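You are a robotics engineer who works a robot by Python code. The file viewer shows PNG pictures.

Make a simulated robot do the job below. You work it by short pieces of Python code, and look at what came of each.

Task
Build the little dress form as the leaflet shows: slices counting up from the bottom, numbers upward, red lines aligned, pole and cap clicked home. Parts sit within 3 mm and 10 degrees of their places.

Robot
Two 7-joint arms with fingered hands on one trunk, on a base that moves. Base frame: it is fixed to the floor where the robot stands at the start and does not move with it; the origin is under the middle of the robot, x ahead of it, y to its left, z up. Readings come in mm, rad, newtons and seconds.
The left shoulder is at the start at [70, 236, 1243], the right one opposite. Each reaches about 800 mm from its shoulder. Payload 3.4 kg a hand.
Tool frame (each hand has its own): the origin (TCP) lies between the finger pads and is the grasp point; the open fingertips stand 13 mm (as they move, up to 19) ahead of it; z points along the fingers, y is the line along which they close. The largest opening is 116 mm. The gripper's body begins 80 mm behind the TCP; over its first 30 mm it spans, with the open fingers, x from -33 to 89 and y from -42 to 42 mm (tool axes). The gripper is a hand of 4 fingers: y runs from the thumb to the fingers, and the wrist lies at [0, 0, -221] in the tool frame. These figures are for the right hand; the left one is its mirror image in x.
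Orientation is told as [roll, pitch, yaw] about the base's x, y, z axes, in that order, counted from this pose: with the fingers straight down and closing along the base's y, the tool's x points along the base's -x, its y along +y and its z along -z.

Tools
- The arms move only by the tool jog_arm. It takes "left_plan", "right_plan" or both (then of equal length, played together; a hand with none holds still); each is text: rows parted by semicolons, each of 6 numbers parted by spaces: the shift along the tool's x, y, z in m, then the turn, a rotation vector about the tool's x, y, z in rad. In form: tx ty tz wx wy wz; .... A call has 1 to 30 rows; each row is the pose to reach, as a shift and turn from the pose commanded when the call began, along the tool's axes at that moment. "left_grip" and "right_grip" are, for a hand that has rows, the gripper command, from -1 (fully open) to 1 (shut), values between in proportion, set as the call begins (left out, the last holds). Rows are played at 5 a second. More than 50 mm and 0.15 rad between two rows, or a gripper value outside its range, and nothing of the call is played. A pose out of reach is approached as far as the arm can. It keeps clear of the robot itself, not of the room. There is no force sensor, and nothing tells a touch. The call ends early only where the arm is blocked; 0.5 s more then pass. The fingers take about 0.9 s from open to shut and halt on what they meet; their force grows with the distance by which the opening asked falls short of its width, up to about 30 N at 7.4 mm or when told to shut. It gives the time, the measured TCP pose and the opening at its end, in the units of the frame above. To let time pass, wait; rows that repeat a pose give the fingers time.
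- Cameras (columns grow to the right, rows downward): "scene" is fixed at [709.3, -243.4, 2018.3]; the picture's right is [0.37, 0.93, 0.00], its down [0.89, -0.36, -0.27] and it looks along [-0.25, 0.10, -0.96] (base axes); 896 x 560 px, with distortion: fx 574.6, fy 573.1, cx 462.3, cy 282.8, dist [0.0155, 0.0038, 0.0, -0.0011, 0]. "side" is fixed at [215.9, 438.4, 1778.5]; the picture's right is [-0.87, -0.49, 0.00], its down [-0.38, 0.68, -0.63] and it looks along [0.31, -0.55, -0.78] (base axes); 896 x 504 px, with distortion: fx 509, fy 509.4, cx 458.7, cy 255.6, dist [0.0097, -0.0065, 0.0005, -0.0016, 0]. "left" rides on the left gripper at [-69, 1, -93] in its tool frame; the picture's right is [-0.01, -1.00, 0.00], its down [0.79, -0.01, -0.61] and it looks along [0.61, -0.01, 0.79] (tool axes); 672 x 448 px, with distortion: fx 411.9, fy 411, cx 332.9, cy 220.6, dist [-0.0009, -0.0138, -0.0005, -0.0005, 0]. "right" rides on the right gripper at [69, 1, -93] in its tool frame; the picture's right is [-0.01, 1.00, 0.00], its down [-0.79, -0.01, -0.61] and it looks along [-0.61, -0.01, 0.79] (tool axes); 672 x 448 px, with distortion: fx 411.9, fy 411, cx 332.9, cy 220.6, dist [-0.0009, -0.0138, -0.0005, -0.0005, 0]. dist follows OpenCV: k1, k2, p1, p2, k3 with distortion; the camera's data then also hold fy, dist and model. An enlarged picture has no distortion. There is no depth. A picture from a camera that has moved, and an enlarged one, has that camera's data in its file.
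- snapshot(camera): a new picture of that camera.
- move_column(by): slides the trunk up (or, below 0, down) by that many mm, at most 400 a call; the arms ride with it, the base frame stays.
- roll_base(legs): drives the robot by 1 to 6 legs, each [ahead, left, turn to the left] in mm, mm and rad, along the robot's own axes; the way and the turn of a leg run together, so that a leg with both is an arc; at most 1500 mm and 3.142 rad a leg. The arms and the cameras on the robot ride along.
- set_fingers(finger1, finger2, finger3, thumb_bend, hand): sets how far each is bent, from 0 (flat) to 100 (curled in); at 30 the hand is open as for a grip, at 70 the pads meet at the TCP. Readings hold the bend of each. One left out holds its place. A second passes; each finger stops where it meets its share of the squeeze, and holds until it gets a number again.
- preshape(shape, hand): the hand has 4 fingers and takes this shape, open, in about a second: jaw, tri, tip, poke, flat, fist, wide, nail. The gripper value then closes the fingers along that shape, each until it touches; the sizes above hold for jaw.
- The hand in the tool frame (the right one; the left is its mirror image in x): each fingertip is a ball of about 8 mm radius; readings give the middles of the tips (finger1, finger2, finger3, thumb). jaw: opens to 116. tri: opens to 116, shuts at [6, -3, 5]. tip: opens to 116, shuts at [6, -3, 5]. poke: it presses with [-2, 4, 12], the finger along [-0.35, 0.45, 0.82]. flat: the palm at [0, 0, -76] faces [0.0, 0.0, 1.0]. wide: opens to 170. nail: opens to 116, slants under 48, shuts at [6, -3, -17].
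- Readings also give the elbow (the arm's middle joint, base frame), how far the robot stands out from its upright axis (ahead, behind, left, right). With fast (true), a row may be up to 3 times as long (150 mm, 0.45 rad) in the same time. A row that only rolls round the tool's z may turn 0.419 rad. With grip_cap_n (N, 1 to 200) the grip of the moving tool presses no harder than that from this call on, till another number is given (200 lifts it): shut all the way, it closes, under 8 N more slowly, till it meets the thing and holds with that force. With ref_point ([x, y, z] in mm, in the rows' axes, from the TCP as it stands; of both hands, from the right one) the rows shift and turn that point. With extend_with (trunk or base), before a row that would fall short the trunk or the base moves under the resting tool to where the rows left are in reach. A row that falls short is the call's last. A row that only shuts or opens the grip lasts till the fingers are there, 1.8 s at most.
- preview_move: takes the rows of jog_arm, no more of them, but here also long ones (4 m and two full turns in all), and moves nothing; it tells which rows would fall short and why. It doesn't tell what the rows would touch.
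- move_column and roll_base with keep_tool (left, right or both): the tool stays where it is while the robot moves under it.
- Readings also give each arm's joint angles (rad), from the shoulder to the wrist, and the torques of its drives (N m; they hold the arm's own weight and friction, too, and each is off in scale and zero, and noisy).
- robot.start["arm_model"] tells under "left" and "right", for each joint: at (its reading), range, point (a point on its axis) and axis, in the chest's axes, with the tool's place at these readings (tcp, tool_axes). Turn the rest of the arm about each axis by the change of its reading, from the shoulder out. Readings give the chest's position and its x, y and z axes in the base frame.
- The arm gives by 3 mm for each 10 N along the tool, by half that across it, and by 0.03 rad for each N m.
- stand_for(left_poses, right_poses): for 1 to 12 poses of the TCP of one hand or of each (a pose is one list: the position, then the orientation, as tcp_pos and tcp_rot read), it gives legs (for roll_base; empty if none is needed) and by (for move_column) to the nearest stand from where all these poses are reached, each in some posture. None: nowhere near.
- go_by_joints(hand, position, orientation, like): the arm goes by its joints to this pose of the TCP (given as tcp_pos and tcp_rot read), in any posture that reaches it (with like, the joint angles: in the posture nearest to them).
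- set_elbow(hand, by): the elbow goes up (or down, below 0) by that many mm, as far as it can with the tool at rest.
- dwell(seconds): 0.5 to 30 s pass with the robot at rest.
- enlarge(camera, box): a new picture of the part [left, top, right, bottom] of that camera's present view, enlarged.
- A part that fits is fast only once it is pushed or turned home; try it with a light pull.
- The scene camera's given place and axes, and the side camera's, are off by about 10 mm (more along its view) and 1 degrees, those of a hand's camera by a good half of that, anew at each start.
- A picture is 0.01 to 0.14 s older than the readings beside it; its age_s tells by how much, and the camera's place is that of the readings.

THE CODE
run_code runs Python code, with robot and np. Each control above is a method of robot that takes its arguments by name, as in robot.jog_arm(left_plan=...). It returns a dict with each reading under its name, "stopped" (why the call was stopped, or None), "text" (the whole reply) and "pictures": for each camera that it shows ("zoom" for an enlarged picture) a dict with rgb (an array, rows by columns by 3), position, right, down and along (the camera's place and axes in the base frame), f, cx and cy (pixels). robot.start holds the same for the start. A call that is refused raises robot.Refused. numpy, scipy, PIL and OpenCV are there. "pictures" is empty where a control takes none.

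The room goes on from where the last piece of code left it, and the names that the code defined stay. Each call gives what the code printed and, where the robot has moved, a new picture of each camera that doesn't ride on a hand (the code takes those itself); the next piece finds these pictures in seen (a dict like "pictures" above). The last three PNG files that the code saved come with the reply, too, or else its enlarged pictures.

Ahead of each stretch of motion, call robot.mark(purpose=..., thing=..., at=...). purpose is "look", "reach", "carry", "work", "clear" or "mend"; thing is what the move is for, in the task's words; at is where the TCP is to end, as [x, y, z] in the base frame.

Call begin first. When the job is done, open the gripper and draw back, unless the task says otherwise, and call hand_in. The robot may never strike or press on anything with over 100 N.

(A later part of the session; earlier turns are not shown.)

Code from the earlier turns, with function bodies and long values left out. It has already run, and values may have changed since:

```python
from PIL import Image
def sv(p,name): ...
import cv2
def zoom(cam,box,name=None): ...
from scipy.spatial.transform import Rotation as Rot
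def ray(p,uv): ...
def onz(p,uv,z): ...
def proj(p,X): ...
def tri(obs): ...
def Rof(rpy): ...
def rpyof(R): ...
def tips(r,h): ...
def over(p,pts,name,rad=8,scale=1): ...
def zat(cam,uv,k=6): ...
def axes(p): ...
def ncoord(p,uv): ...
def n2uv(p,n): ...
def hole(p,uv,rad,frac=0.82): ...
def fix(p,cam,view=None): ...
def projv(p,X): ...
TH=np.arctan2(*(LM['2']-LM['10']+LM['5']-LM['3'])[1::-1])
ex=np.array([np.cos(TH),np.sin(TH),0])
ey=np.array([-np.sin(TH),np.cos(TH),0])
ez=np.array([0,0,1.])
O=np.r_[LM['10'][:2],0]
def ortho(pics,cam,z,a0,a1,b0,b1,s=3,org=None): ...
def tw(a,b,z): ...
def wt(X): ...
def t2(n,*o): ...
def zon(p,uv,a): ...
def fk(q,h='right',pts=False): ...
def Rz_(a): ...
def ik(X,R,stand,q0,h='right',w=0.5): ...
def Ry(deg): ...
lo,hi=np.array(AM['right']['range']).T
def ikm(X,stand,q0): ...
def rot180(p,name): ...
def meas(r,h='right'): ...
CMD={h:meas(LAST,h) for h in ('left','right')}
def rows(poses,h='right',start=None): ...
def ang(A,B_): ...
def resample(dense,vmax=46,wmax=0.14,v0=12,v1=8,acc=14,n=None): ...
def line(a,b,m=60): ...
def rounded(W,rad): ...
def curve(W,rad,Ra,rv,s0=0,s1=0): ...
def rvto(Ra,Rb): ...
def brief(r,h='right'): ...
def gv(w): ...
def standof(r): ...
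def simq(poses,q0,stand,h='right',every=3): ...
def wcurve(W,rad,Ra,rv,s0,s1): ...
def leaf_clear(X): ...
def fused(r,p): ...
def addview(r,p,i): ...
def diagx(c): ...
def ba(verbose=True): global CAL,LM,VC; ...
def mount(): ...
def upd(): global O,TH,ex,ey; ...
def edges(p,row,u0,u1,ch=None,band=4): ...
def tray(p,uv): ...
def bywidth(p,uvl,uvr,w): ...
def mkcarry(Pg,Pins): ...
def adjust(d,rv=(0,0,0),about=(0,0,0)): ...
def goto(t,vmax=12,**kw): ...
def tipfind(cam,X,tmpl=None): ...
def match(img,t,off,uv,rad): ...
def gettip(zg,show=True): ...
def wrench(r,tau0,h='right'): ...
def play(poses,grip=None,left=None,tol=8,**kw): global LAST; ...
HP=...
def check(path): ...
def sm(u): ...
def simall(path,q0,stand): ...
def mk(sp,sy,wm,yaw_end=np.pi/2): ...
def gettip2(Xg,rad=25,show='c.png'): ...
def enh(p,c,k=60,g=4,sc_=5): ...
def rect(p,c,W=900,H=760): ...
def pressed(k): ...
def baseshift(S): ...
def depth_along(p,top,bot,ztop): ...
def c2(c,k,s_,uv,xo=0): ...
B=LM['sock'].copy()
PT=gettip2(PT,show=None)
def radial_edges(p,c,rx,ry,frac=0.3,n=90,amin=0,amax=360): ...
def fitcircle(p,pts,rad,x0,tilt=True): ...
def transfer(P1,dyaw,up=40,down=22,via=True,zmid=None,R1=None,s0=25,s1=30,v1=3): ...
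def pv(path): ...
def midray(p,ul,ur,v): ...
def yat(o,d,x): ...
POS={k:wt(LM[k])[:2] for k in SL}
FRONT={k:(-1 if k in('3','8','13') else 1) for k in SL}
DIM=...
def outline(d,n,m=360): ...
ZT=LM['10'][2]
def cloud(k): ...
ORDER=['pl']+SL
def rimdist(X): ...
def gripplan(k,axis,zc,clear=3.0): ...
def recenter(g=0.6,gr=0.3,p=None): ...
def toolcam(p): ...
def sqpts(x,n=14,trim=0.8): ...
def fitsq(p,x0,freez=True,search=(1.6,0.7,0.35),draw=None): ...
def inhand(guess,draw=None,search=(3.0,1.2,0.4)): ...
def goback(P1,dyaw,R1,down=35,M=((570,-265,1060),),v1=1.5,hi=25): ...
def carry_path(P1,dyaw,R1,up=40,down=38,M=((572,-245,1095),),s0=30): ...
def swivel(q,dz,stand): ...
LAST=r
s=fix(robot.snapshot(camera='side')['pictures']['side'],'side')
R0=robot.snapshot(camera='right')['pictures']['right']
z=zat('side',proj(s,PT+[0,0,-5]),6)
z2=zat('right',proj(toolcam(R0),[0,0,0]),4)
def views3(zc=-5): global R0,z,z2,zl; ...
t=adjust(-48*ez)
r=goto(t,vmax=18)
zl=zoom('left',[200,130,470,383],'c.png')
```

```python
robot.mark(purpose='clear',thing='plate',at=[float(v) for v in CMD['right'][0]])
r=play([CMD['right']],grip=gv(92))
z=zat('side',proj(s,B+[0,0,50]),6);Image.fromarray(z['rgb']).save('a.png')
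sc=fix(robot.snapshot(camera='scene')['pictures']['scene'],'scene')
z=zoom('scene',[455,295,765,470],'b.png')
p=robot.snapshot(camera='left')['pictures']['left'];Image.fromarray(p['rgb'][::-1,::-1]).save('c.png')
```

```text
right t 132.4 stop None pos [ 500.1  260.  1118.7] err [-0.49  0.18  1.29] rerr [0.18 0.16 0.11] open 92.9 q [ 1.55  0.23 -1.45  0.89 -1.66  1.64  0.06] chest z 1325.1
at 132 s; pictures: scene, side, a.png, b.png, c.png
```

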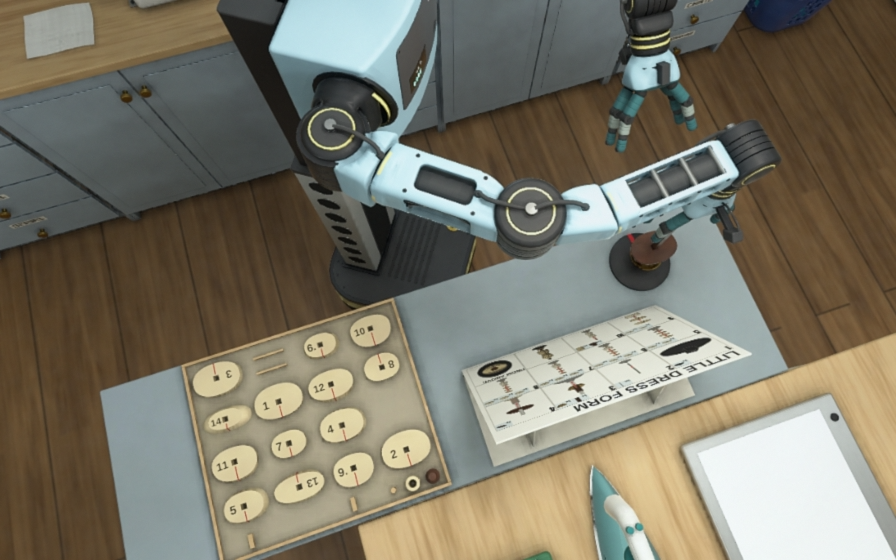

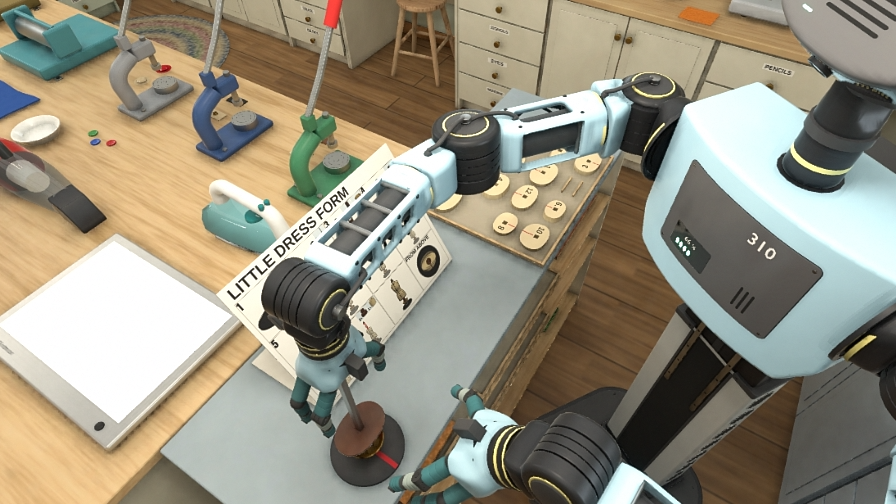

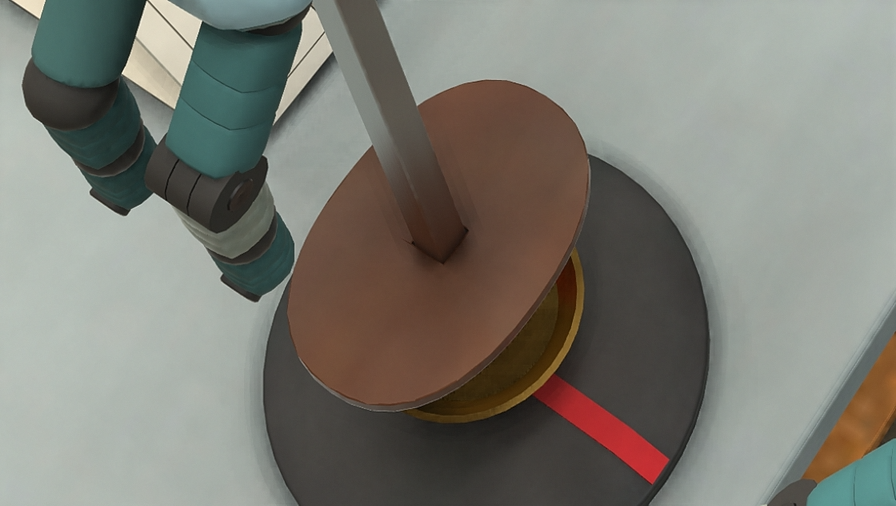

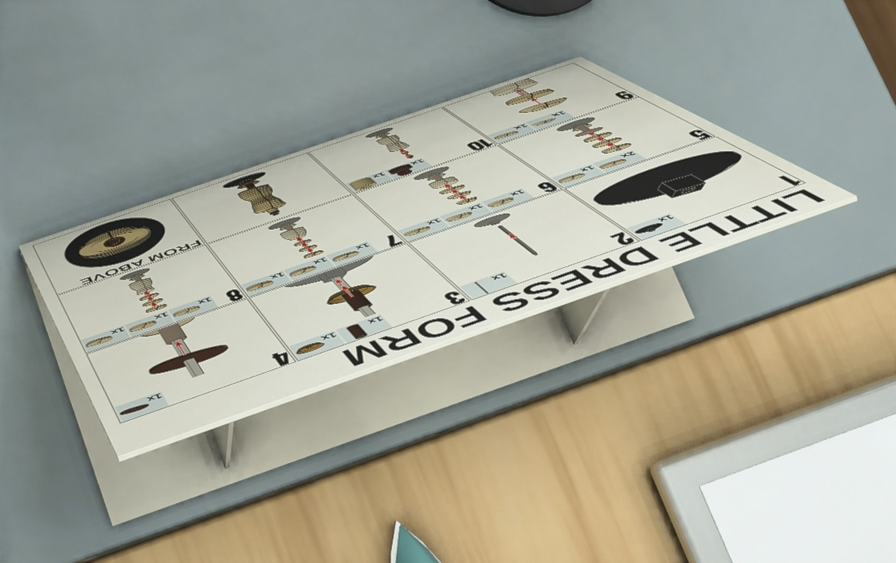

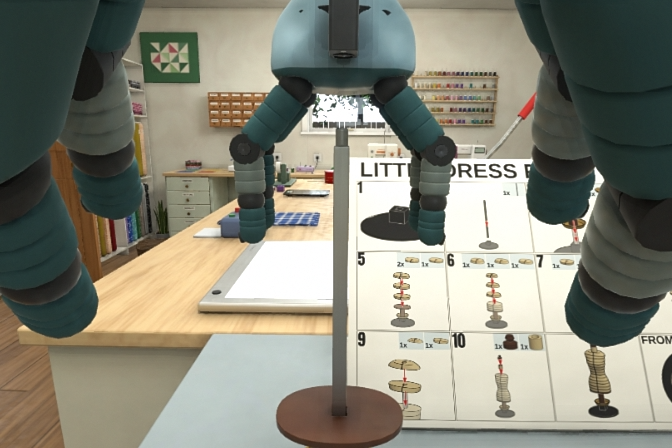

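```python
print(POS,FRONT,ORDER,DIM)
X=gettip2(PT,show=None) if False else None
```

```text
{'1': array([  81.79, -205.27]), '2': array([245.01,   0.08]), '3': array([   0.38, -307.8 ]), '4': array([ 163.4 , -102.59]), '5': array([ 245.09, -307.88]), '6': array([   0.1 , -102.65]), '7': array([ 163.51, -205.26]), '8': array([81.63,  0.03]), '9': array([ 245.07, -102.58]), '10': array([0., 0.]), '11': array([ 163.57, -307.85]), '12': array([  81.77, -102.62]), '13': array([ 245.1 , -205.21]), '14': array([  81.96, -307.8 ]), 'pl': array([   0.05, -205.22])} {'1': 1, '2': 1, '3': -1, '4': 1, '5': 1, '6': 1, '7': 1, '8': -1, '9': 1, '10': 1, '11': 1, '12': 1, '13': -1, '14': 1, 'pl': 1} ['pl', '1', '2', '3', '4', '5', '6', '7', '8', '9', '10', '11', '12', '13', '14'] {'0': (29.5, 31.9, 45), '1': (30, 33.2, 45.5), '2': (30, 33.9, 46), '3': (29.5, 32.1, 44.1), '4': (28, 29.1, 41.3), '5': (25.3, 24.9, 35.7), '6': (22.9, 21.8, 31), '7': (24.1, 22.8, 32), '8': (26.9, 23.9, 33.9), '9': (31.3, 25, 36.8), '10': (34.8, 25.8, 39.8), '11': (32.2, 26.6, 41.1), '12': (27, 26.5, 43), '13': (21.8, 22.9, 45.9), '14': (16.9, 18, 31.2), 'pl': (31.9, 31.9, 46.2)}
at 132 s; pictures: none, as the robot has not moved
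```

```python
GP={k:gripplan(k,0,897.3) for k in map(str,range(1,15))}
ZG=901.6;ZH=ZG+15
def pickp(k,z=ZH): return tw(POS[k][0]+GP[k]['off'],POS[k][1],z)
print(pickp('1'),O,HP.shape,HP.min(0),HP.max(0))
p,R=CMD['right'];P1=pickp('1')
def back_up(P1,dyaw,R1,M,up=78,down=35,hi=25):
    p,R=CMD['right']
    W=[p,p+up*ez+12*ez]+[np.array(m,float) for m in M]+[P1+[0,0,down+hi],P1]
    P,s_=rounded(W,[22]+[160]*len(M)+[30]);u=sm((s_-up-30)/(s_[-1]-up-30-down))
    Rn=Rz_(np.radians(dyaw))@R;rvx=rvto(Rn,R1);assert np.linalg.norm(rvx)<0.15
    return resample([(a,Rot.from_rotvec(rvx*k).as_matrix()@Rz_(np.radians(dyaw)*k)@R) for a,k in zip(P,u)],vmax=48,wmax=0.145,v0=12,v1=1.5,acc=10)
path=back_up(P1,-90,Ry(90),M=[(510,150,1205),(575,-265,1050)])
pv(path)
st=standof(LAST);Q,E=simall(path,LAST['right_joint angles'],st);print(Q[::3].round(2),E.max())
print(np.array([a for a,_ in path]).round())
```

```text
[ 506.1  -521.06  916.6 ] [ 435.33 -312.28    0.  ] (12, 3) [ -60.  -62. -221.] [89. 62. 12.]
24 rows; every row is in reach ; leaflet 58.0
[[ 1.56  0.22 -1.45  0.85 -1.65  1.66  0.05]
 [ 1.68  0.32 -1.4   0.99 -1.6   1.8   0.1 ]
 [ 1.58  0.89 -1.36  1.73 -1.52  1.79  0.49]
 [ 1.48  1.41 -1.38  2.14 -1.52  1.67  0.66]
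 [ 1.41  1.95 -1.51  2.33 -1.59  1.46  0.64]
 [ 1.36  2.39 -1.73  2.31 -1.66  1.25  0.5 ]
 [ 0.96  2.56 -1.9   2.14 -1.42  0.75  0.27]
 [ 1.05  2.48 -2.19  1.87 -1.3   0.59  0.1 ]] 0.037067255810876484
[[ 501.  260. 1130.]
 [ 501.  260. 1152.]
 [ 501.  260. 1184.]
 [ 503.  233. 1207.]
 [ 507.  185. 1204.]
 [ 513.  139. 1195.]
 [ 519.   93. 1182.]
 [ 526.   48. 1167.]
 [ 533.    4. 1150.]
 [ 540.  -40. 1134.]
 [ 547.  -85. 1117.]
 [ 554. -129. 1101.]
 [ 559. -174. 1084.]
 [ 561. -219. 1069.]
 [ 560. -264. 1053.]
 [ 557. -310. 1039.]
 [ 549. -355. 1025.]
 [ 539. -400. 1011.]
 [ 527. -444.  999.]
 [ 515. -487.  986.]
 [ 507. -516.  967.]
 [ 506. -521.  941.]
 [ 506. -521.  924.]
 [ 506. -521.  917.]]
at 132 s; pictures: scene, side
```

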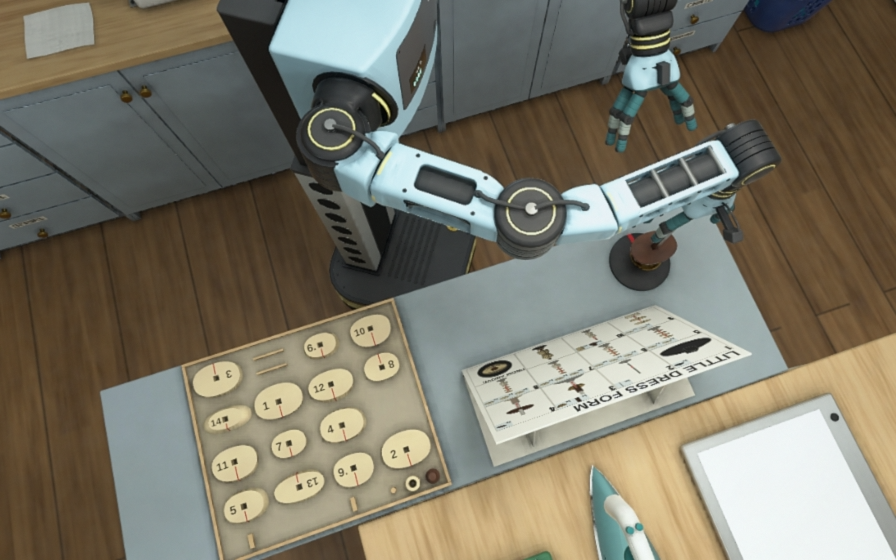

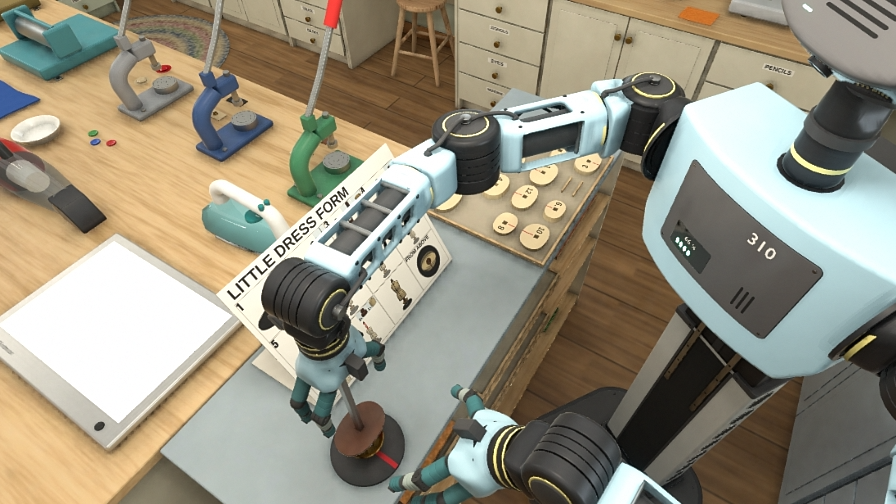

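```python
robot.mark(purpose='reach',thing='slice 1',at=[float(v) for v in pickp('1',ZG)])
r=play(path,grip=gv(GP['1']['open']))
def lookpick(k,save=True):
    global R0
    R0=robot.snapshot(camera='right')['pictures']['right']
    P,R=fused(LAST,R0);g=R.T@(tw(*POS[k],ZT)-P);d=[]
    x=inhand(np.r_[g,0],d);print('expected',g)
    if save: Image.fromarray(R0['rgb']).save('a.png');Image.fromarray(d[0]).save('b.png')
    return x
x=lookpick('1')
X=gettip2(PT)
print(GP['1'])
```

```text
right t 138.4 stop None pos [ 507.1 -520.5  914.9] err [ 1.    0.56 -1.7 ] rerr [0.35 0.1  0.1 ] open 65.6 q [ 0.92  2.32 -2.24  1.84 -1.09  0.41  0.01] chest z 1323.1
in hand [-0.21 -0.77 16.43] yaw 0.17 56 0.007
expected [ 1.21  0.03 16.04]
tip -0.6 -0.45 1178.11 gap 0.06
{'off': np.float64(-1.4), 'width': np.float64(59.1), 'open': np.float64(65.3), 'nb': (np.float64(11.7), '7'), 'rim': np.float64(70.3)}
at 138 s; pictures: scene, side, a.png, b.png, c.png
```

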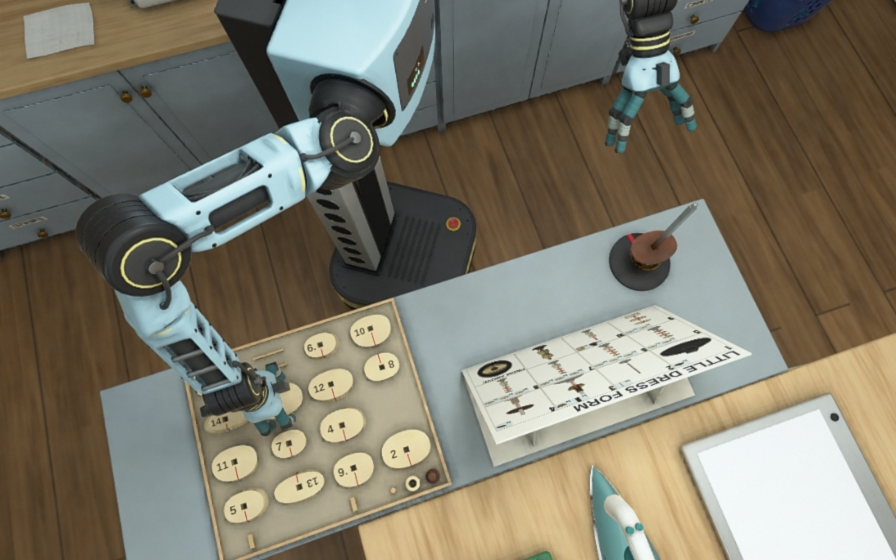

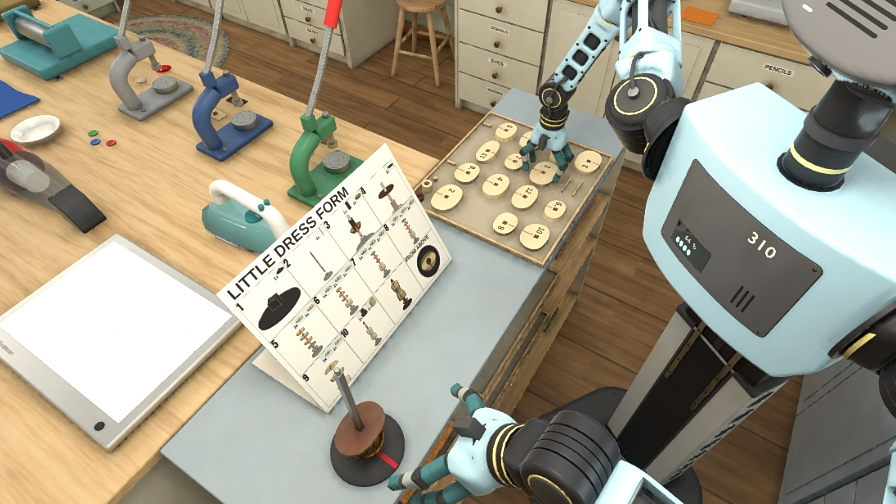

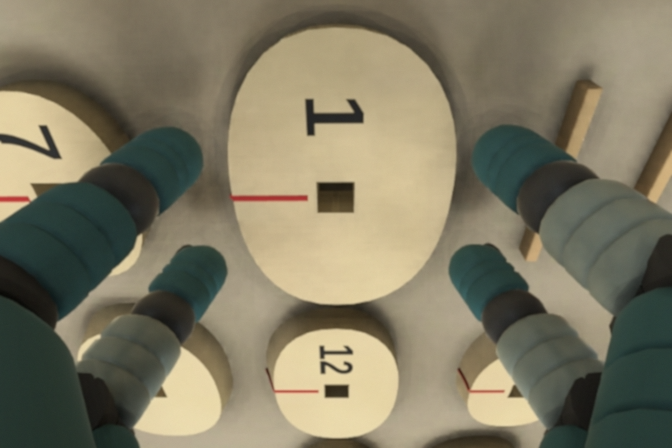

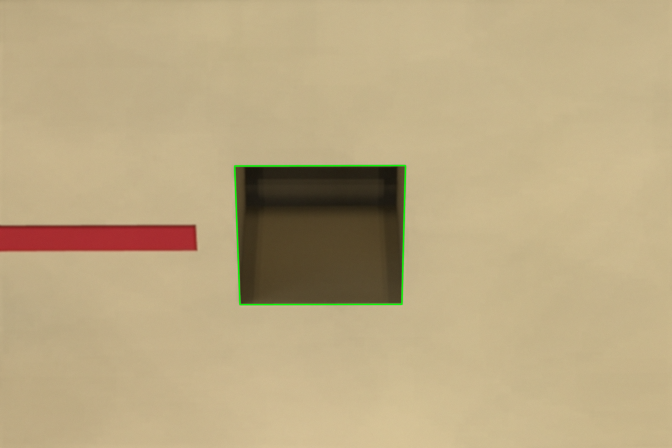

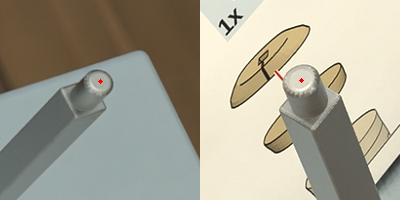

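```python
def grasp(k,x,zt=1.6,save=True):
    global R0
    p,R=CMD['right'];want=np.array([0,GP[k]['off'],zt])
    t=(p+R@(x[:3]-want),R@Rz_(x[3]*0.7))
    robot.mark(purpose='reach',thing='slice '+k,at=[float(v) for v in t[0]])
    mid=(t[0]+(p[2]-t[0][2])*0.55*ez,t[1]);m2=(t[0]+2.0*ez,t[1])
    play([mid,m2,t])
    r=play([t],grip=1,grip_cap_n=10)
    R0=robot.snapshot(camera='right')['pictures']['right'];d=[]
    h=inhand(np.r_[want,0],d);print(r['right_fingertips'])
    if save: Image.fromarray(R0['rgb']).save('a.png');Image.fromarray(d[0]).save('b.png')
    return h
h=grasp('1',x)
```

```text
right t 139.4 stop None pos [ 504.3 -519.8  901.4] err [-1.18  1.02 -0.37] rerr [0.35 0.21 0.27] open 65.6 q [ 0.95  2.28 -2.29  1.81 -1.09  0.37  0.01] chest z 1323.1
right t 140.4 stop None pos [ 504.2 -520.   901.5] err [-1.28  0.82 -0.27] rerr [0.35 0.21 0.22] open 53.8 q [ 0.95  2.28 -2.29  1.81 -1.09  0.37  0.01] chest z 1323.1
in hand [-0.57 -1.53  1.8 ] yaw 0.93 56 0.024
[[18.4, 35.0, 5.8], [-19.3, 34.5, 5.0], [-19.2, -35.2, 5.0], [19.3, -35.2, 4.0]]
at 140 s; pictures: scene, side, a.png, b.png
```

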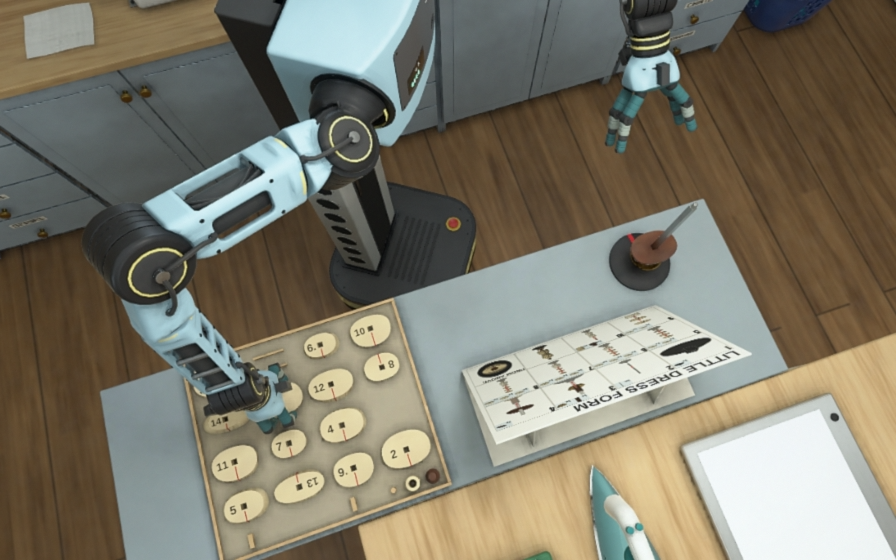

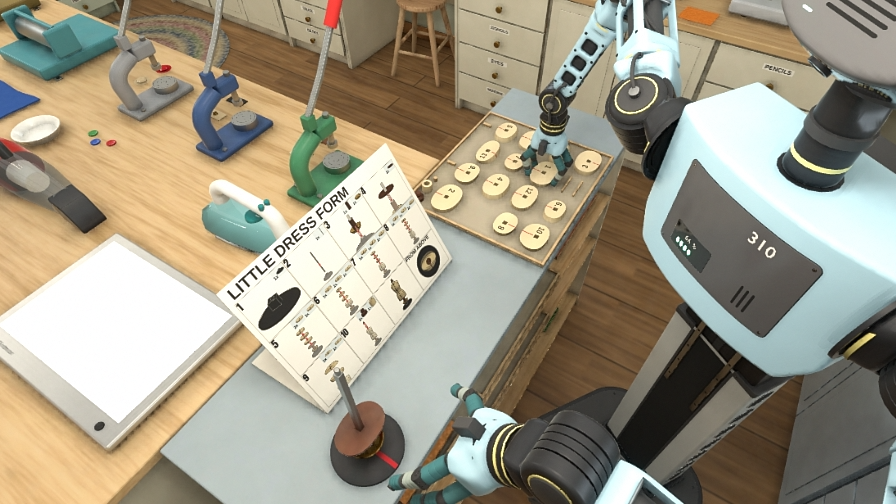

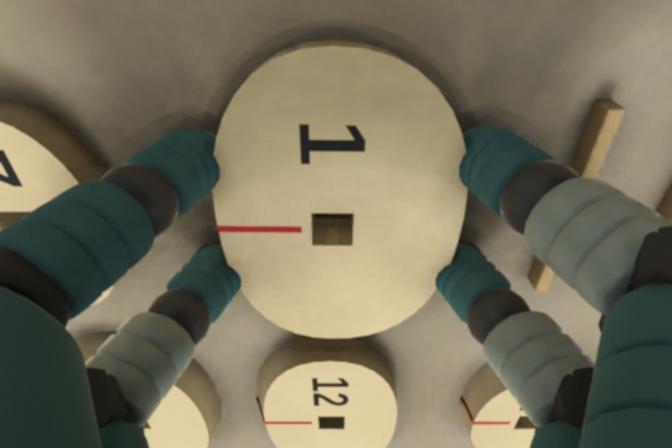

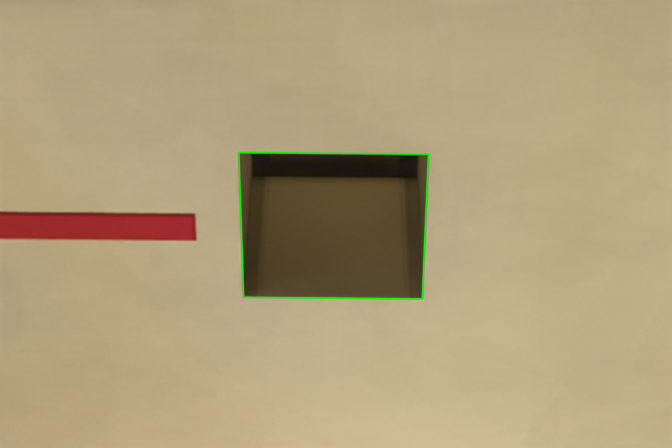

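```python
TS=11.6
PC={270:PT+2.4*ex+0.0*ey,90:PT+1.2*ex-0.9*ey}
def hoverpose(k,h,gap=5):
    yaw=270 if FRONT[k]>0 else 90
    R1=Ry(yaw)@Rz_(-h[3]);P1=PC[yaw]+(gap+TS)*ez-R1@h[:3]
    return P1,yaw-90,R1
P1,dy,R1=hoverpose('1',h)
path=carry_path(P1,dy,R1,up=40,down=40,M=((575,-260,1075),))
print(P1,pv(path))
Q,E=simall(path,LAST['right_joint angles'],standof(LAST));print(Q[::3].round(2),Q[-1].round(2),E.max())
print(np.array([a for a,_ in path]).round())
```

```text
29 rows; right hand would fall short: row 26, 27, 28, 29 (row 26: joint 3, 7 at its end (1 is at the shoulder); short by 7.0 mm and 1.518 rad; another posture of the arm reaches the last pose; with extend_with the robot looks for a place from which the rows are in reach) ; leaflet 71.0
[ 501.89  261.36 1196.5 ] False
[[ 0.92  2.3  -2.25  1.83 -1.09  0.39  0.02]
 [ 0.72  2.41 -1.98  2.05 -1.19  0.46  0.09]
 [ 0.61  2.45 -1.57  2.27 -1.31  0.64  0.11]
 [ 0.61  2.37 -1.21  2.34 -1.32  0.87  0.  ]
 [ 0.58  2.16 -0.86  2.32 -1.32  1.12 -0.12]
 [ 0.5   1.68 -0.46  2.22 -1.47  1.55 -0.24]
 [ 0.91  1.08 -0.63  2.02 -1.7   2.   -0.5 ]
 [ 1.31  0.77 -0.97  1.67 -1.72  2.   -0.87]
 [ 1.56  0.33 -1.11  1.05 -1.82  1.96 -1.41]
 [ 1.61  0.11 -1.16  0.68 -1.87  1.86 -1.63]] [ 1.6   0.12 -1.17  0.7  -1.87  1.85 -1.62] 0.026188476087172598
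[[ 505. -521.  912.]
 [ 506. -519.  930.]
 [ 510. -503.  951.]
 [ 518. -472.  967.]
 [ 528. -435.  986.]
 [ 538. -399. 1004.]
 [ 546. -366. 1021.]
 [ 553. -334. 1036.]
 [ 557. -303. 1050.]
 [ 560. -272. 1063.]
 [ 561. -242. 1075.]
 [ 562. -213. 1086.]
 [ 561. -183. 1097.]
 [ 559. -154. 1107.]
 [ 556. -124. 1117.]
 [ 552.  -95. 1126.]
 [ 548.  -65. 1135.]
 [ 543.  -34. 1145.]
 [ 539.   -3. 1155.]
 [ 534.   29. 1165.]
 [ 530.   62. 1175.]
 [ 525.   98. 1186.]
 [ 520.  136. 1198.]
 [ 514.  177. 1210.]
 [ 508.  215. 1222.]
 [ 504.  245. 1231.]
 [ 502.  261. 1218.]
 [ 502.  261. 1203.]
 [ 502.  261. 1197.]]
at 140 s; pictures: scene, side
```

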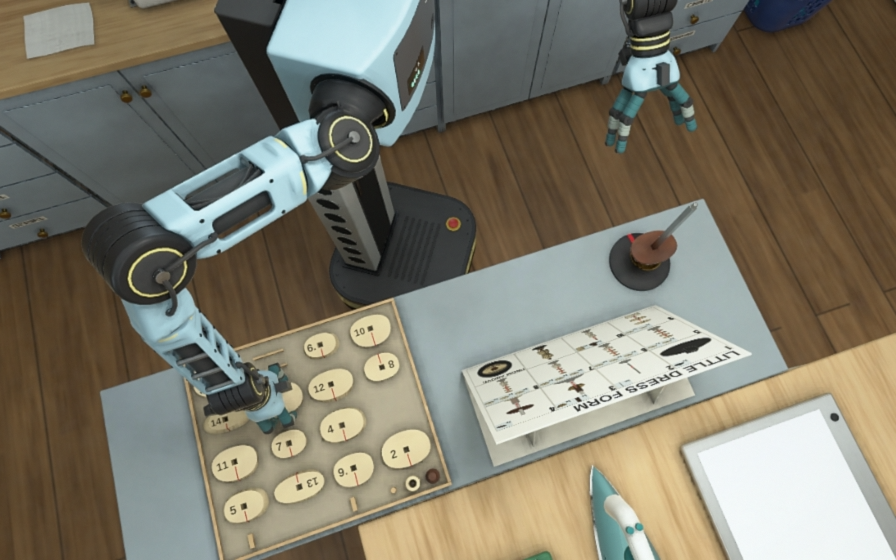

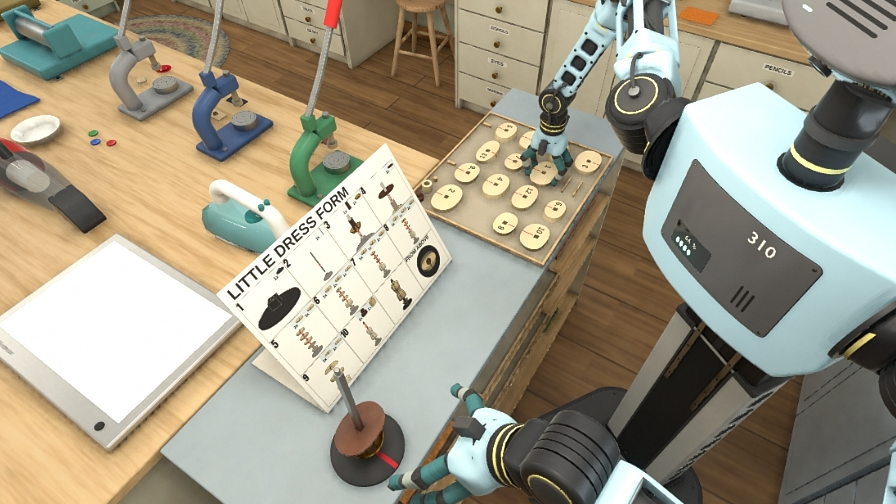

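```python
def carry2(P1,dyaw,R1,up=40,down=40,M=((575,-260,1075),),f0=0.03,f1=0.96,ease=0.4):
    p,R=CMD['right']
    P,s_=rounded([p,p+[0,0,up]]+[np.array(m,float) for m in M]+[P1+[0,0,down],P1],[25]+[160]*len(M)+[25])
    a=max(28,f0*s_[-1]);b=min(s_[-1]-down,f1*s_[-1]);u=np.clip((s_-a)/(b-a),0,1);u=(1-ease)*u+ease*(3*u*u-2*u**3)
    rvx=rvto(Rz_(np.radians(dyaw))@R,R1);assert np.linalg.norm(rvx)<0.2
    return resample([(a,Rot.from_rotvec(rvx*k).as_matrix()@Rz_(np.radians(dyaw)*k)@R) for a,k in zip(P,u)],vmax=48,wmax=0.145,v0=10,v1=1.5,acc=9)
def pvq(path):
    pp=path if len(path)<=30 else [path[i] for i in np.unique(np.linspace(0,len(path)-1,30).round().astype(int))]
    txt=robot.preview_move(right_plan=rows(pp))['text'];pts=np.array([p_+HP@R_.T for p_,R_ in path])
    return 'every row' in txt,round(leaf_clear(pts.reshape(-1,3)).min()),txt
print(lo,hi)
for M in [((575,-260,1075),),((600,-330,990),(570,-120,1060)),((620,-380,975),(580,-170,1030))]:
  for f0,f1 in [(0.03,0.96),(0.03,0.6),(0.4,0.96)]:
    pa=carry2(P1,dy,R1,M=M,f0=f0,f1=f1);ok,lc,txt=pvq(pa)
    Q,E=simall(pa,LAST['right_joint angles'],standof(LAST))
    print(M,f0,f1,len(pa),ok,lc,txt.split('\n')[0][:110],'q3max',Q[:,2].max().round(2),'q1min',Q[:,0].min().round(2))
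print(txt)
```

```text
[-1.15 -0.4  -2.57  0.03 -2.86 -2.01 -3.  ] [2.97 2.57 2.57 2.51 2.86 2.01 3.  ]
((575, -260, 1075),) 0.03 0.96 29 False 71 right hand would fall short: row 26, 27, 28, 29 (row 26: joint 3, 7 at its end (1 is at the shoulder); short b q3max -0.46 q1min 0.5
((575, -260, 1075),) 0.03 0.6 35 False 72 right hand would fall short: row 22, 23, 24, 25, 26, 27, 28, 29, 30 (row 22: joint 2, 7 at its end (1 is at th q3max -0.66 q1min 0.69
((575, -260, 1075),) 0.4 0.96 35 False 65 right hand would fall short: row 28, 29, 30 (row 28: joint 6, 7 at its end (1 is at the shoulder); short by 12 q3max 1.31 q1min -1.14
((600, -330, 990), (570, -120, 1060)) 0.03 0.96 29 False 22 right hand would fall short: row 26, 27, 28, 29 (row 26: joint 6, 7 at its end (1 is at the shoulder); short b q3max -0.82 q1min 0.64
((600, -330, 990), (570, -120, 1060)) 0.03 0.6 35 False 32 right hand would fall short: row 22, 23, 24, 25, 26, 27, 28, 29, 30 (row 22: joint 2, 7 at its end (1 is at th q3max -0.91 q1min 0.71
((600, -330, 990), (570, -120, 1060)) 0.4 0.96 35 False 19 right hand would fall short: row 28, 29, 30 (row 28: joint 6, 7 at its end (1 is at the shoulder); short by 12 q3max -0.57 q1min 0.44
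((620, -380, 975), (580, -170, 1030)) 0.03 0.96 29 False 16 right hand would fall short: row 26, 27, 28, 29 (row 26: joint 6, 7 at its end (1 is at the shoulder); short b q3max -0.9 q1min 0.69
((620, -380, 975), (580, -170, 1030)) 0.03 0.6 35 False 24 right hand would fall short: row 22, 23, 24, 25, 26, 27, 28, 29, 30 (row 22: joint 2, 7 at its end (1 is at th q3max -0.98 q1min 0.77
((620, -380, 975), (580, -170, 1030)) 0.4 0.96 35 False 13 right hand would fall short: row 28, 29, 30 (row 28: joint 6, 7 at its end (1 is at the shoulder); short by 12 q3max -0.7 q1min 0.52
right hand would fall short: row 28, 29, 30 (row 28: joint 6, 7 at its end (1 is at the shoulder); short by 12.0 mm and 1.641 rad; another posture of the arm reaches the last pose; with extend_with the robot looks for a place from which the rows are in reach)
right fingertips at the last pose, as now bent (base frame): [[536.0, 280.0, 1193.0], [534.0, 242.0, 1193.0], [464.0, 244.0, 1192.0], [466.0, 282.0, 1194.0]]
at 140 s; pictures: scene, side
```

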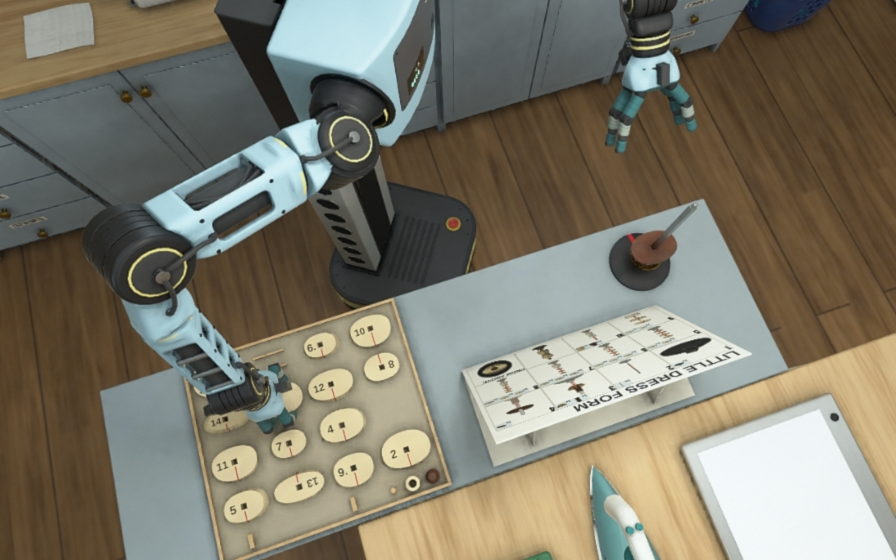

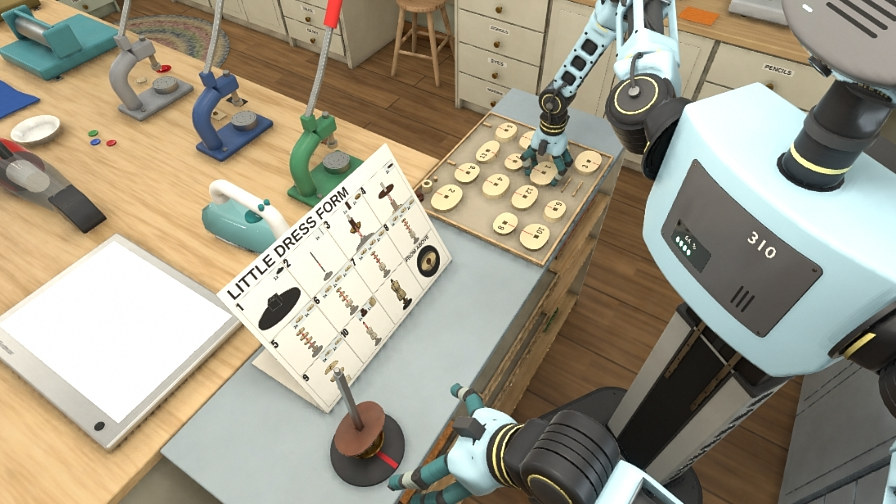

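```python
def rows(poses,h='right',start=None):
    p0,R0_=start or CMD[h];out=[];prev=np.zeros(3)
    for p,R in poses:
        rv=Rot.from_matrix(R0_.T@R).as_rotvec();n=np.linalg.norm(rv)
        if n>1.0:
            alt=rv-2*np.pi*rv/n
            if np.linalg.norm(alt-prev)<np.linalg.norm(rv-prev): rv=alt
        prev=rv;out.append(' '.join('%.5f'%v for v in np.r_[R0_.T@(p-p0)/1000,rv]))
    return '; '.join(out)
for M in [((575,-260,1075),),((590,-300,1010),(555,-60,1100))]:
    pa=carry2(P1,dy,R1,M=M);ok,lc,txt=pvq(pa)
    Q,E=simall(pa,LAST['right_joint angles'],standof(LAST))
    print(M,len(pa),ok,lc,txt.split('\n')[0][:150],'q3max',Q[:,2].max().round(2),'q1min',Q[:,0].min().round(2),Q[-1].round(2))
    print(rows(pa).split('; ')[-5:])
```

```text
((575, -260, 1075),) 29 True 71 every row is in reach q3max -0.46 q1min 0.5 [ 1.6   0.12 -1.17  0.7  -1.87  1.85 -1.62]
['-0.73540 0.03286 -0.32047 0.00000 0.00000 -3.07242', '-0.76521 0.03852 -0.32896 0.00000 0.00000 -3.15008', '-0.78064 0.04146 -0.31584 0.00000 0.00000 -3.15980', '-0.78108 0.04154 -0.30119 0.00000 0.00000 -3.15980', '-0.78108 0.04154 -0.29474 0.00000 0.00000 -3.15980']
((590, -300, 1010), (555, -60, 1100)) 29 True 36 every row is in reach q3max -0.73 q1min 0.62 [ 1.58  0.11 -1.13  0.7  -1.91  1.86 -1.63]
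['-0.73611 0.03185 -0.31546 0.00000 0.00000 -3.07255', '-0.76476 0.03802 -0.32715 0.00000 0.00000 -3.15002', '-0.78065 0.04145 -0.31585 0.00000 0.00000 -3.15980', '-0.78108 0.04154 -0.30120 0.00000 0.00000 -3.15980', '-0.78108 0.04154 -0.29474 0.00000 0.00000 -3.15980']
at 140 s; pictures: scene, side
```

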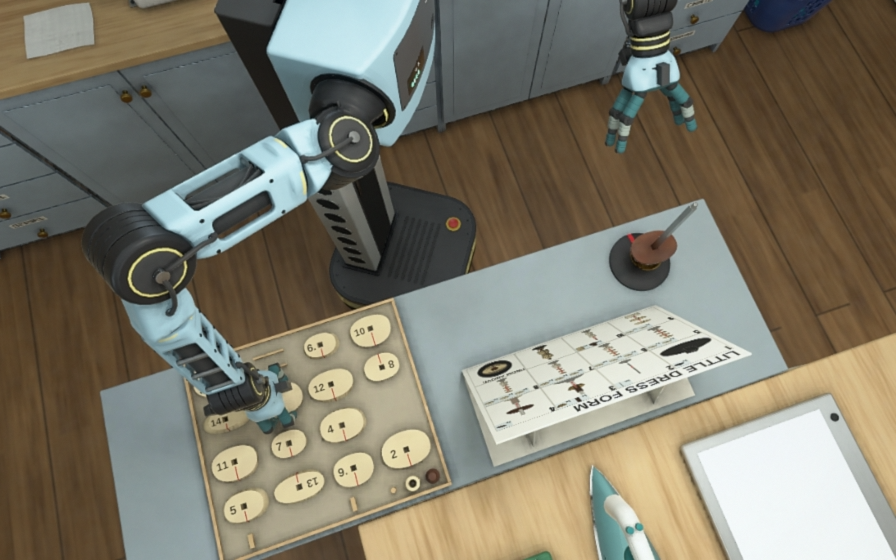

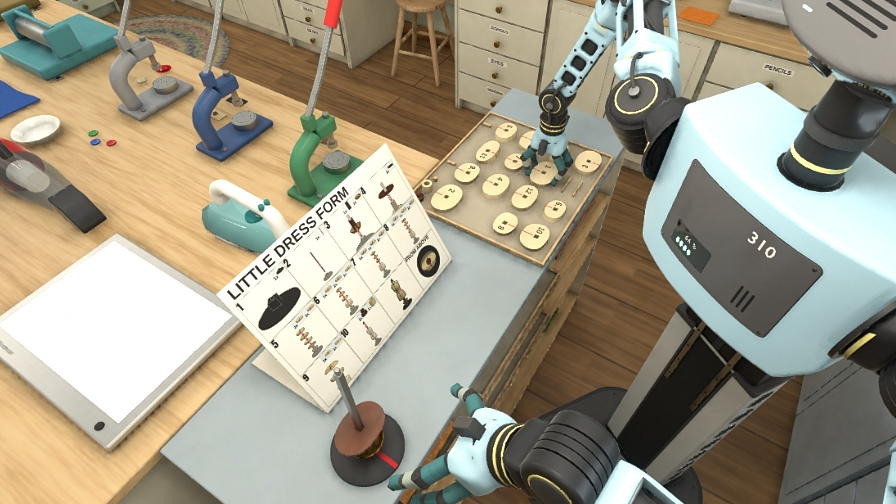

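```python
path=carry2(P1,dy,R1,M=((583,-280,1040),));ok,lc,txt=pvq(path);print(len(path),ok,lc);assert ok and lc>35
robot.mark(purpose='carry',thing='slice 1',at=[float(v) for v in P1])
r=play(path)
R0=robot.snapshot(camera='right')['pictures']['right'];d=[]
h=inhand(h,d);Image.fromarray(R0['rgb']).save('a.png')
zs=fix(zat('scene',proj(sc,PT+[0,0,10]),6),'scene');Image.fromarray(zs['rgb']).save('b.png')
zl=zoom('left',[248,270,418,383],'c.png')
```

```text
29 True 53
right t 147.6 stop None pos [ 500.5  260.6 1196.4] err [-1.39 -0.76 -0.1 ] rerr [ 0.29 -0.01  0.01] open 52.9 q [ 1.7   0.19 -1.43  0.79 -1.6   1.77 -1.56] chest z 1321.5
in hand [-0.55 -1.49  0.86] yaw 1.67 56 0.01
at 148 s; pictures: scene, side, a.png, b.png, c.png
```

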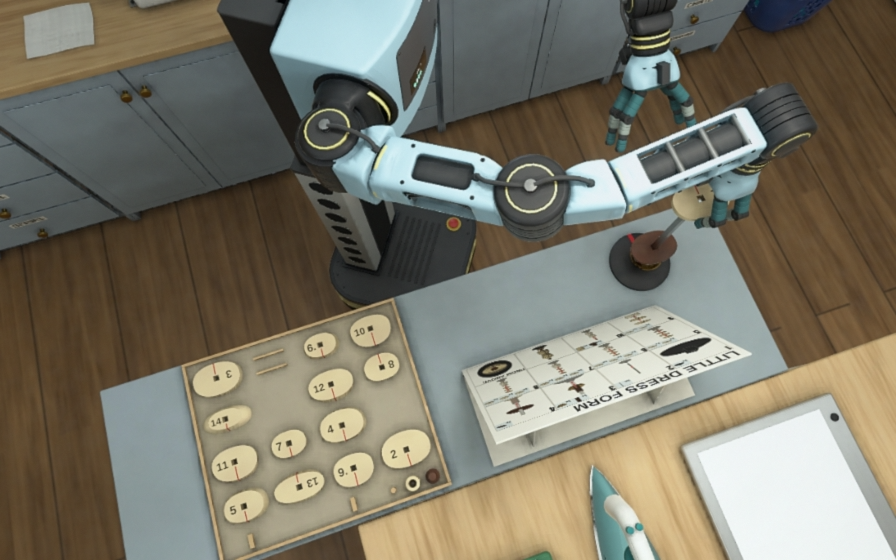

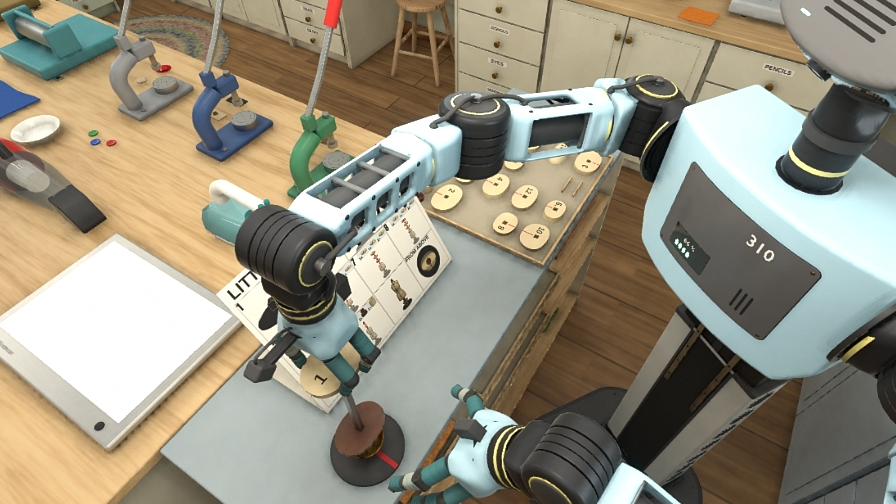

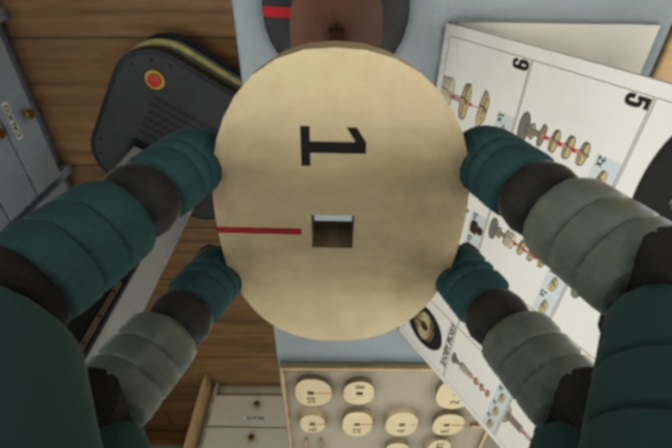

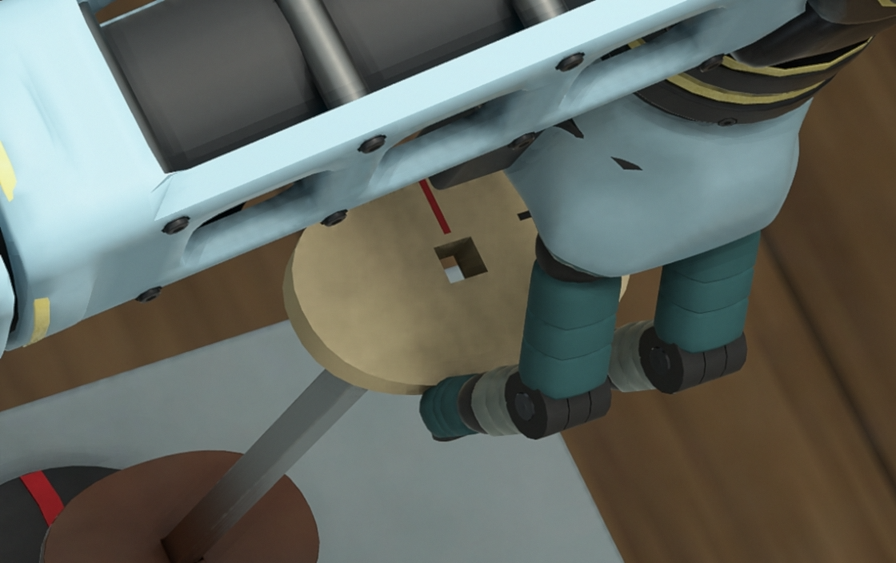

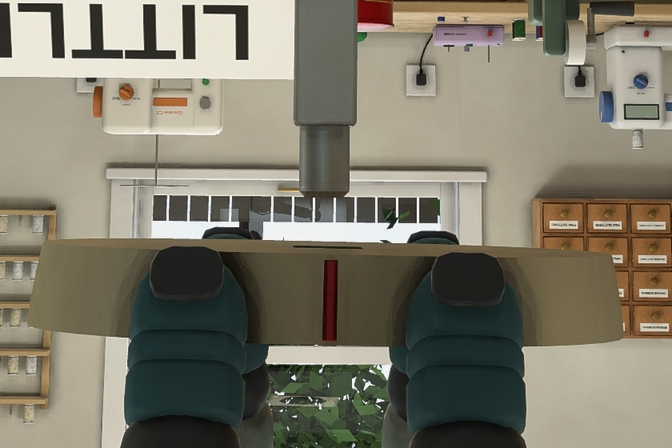

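```python
def scenehole(ztop,draw=None,g=None):
    global zs
    zs=fix(zat('scene',proj(sc,PT+[0,0,10]),6),'scene')
    g=np.r_[PT[:2],ztop,TH] if g is None else g
    x,n,e=fitsq(zs,g,freez=False,search=(3.0,1.2,0.5),draw=draw)
    print('scene hole ex %.2f ey %.2f yaw %.2f'%((x[:3]-PT)@ex,(x[:3]-PT)@ey,np.degrees(x[3]-TH)),n,round(e,3));return x
d=[]
for zt in (1196.6,1197.6,1198.6): x=scenehole(zt,d)
Image.fromarray(cv2.resize(d[1][200:320,400:520],None,fx=5,fy=5,interpolation=cv2.INTER_CUBIC)).save('a.png')
Image.fromarray(cv2.resize(zl['rgb'][100:360,240:420],None,fx=3,fy=3,interpolation=cv2.INTER_CUBIC)).save('b.png')
P,R=fused(LAST,R0);print('hand frame hole',(P+R@h[:3]-PT)@np.array([ex,ey,ez]).T, 'cmd',(CMD['right'][0]+CMD['right'][1]@h[:3]-PT)@np.array([ex,ey,ez]).T)
```

```text
scene hole ex -1.08 ey 0.94 yaw 0.25 56 0.052
scene hole ex -0.78 ey 0.34 yaw 0.33 56 0.058
scene hole ex -0.50 ey -0.26 yaw 0.20 56 0.054
hand frame hole [ 0.83 -1.05 17.52] cmd [ 2.44  0.02 17.53]
at 148 s; pictures: a.png, b.png
```

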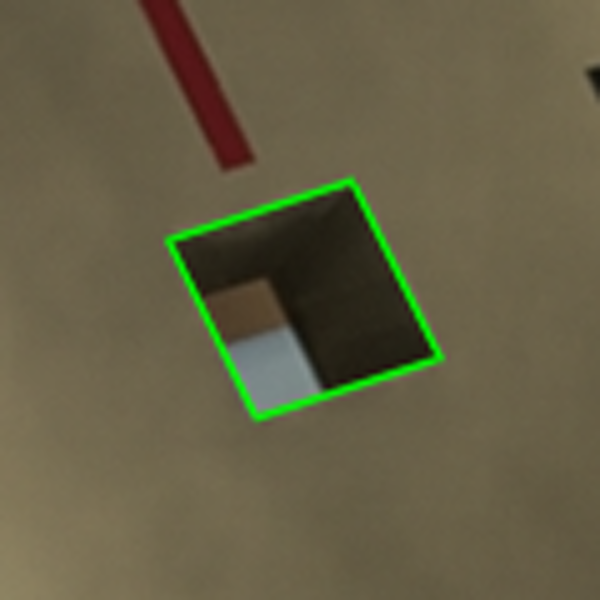

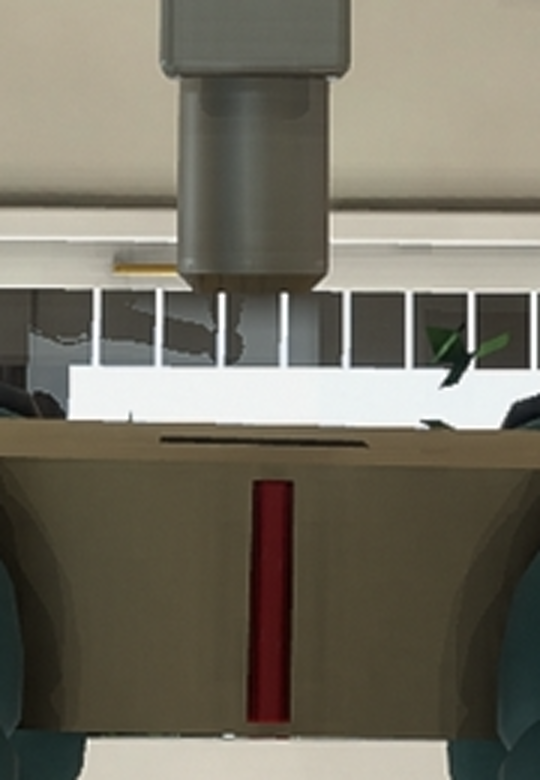

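```python
def ontip(k,dx,dy_,dz):
    global R0,z2,zl
    p,R=CMD['right'];t=adjust(dx*ex+dy_*ey-dz*ez)
    robot.mark(purpose='carry',thing='slice %s onto the pole'%k,at=[float(v) for v in t[0]])
    play([(t[0]+(dz-2.5)*ez,t[1]),(t[0]+dz*0.62*ez,t[1]),(t[0]+dz*0.3*ez,t[1]),(t[0]+dz*0.08*ez,t[1]),t])
    tipviews()
def tipviews():
    global R0,z2,zl,zs
    R0=robot.snapshot(camera='right')['pictures']['right']
    z2=toolcam(zat('right',proj(toolcam(R0),h[:3]),6));Image.fromarray(z2['rgb']).save('a.png')
    zs=fix(zat('scene',proj(sc,PT+[0,0,10]),6),'scene');Image.fromarray(cv2.resize(zs['rgb'][220:340,380:500],None,fx=4,fy=4,interpolation=cv2.INTER_CUBIC)).save('b.png')
    zl=zoom('left',[248,270,418,383],'c.png')
ontip('1',0.95,-0.7,17.0)
```

```text
right t 149.0 stop None pos [ 501.7  260.7 1180. ] err [-1.1   0.09  0.5 ] rerr [ 0.17 -0.01  0.01] open 52.9 q [ 1.67  0.2  -1.44  0.81 -1.61  1.74 -1.55] chest z 1321.5
at 149 s; pictures: scene, side, a.png, b.png, c.png
```

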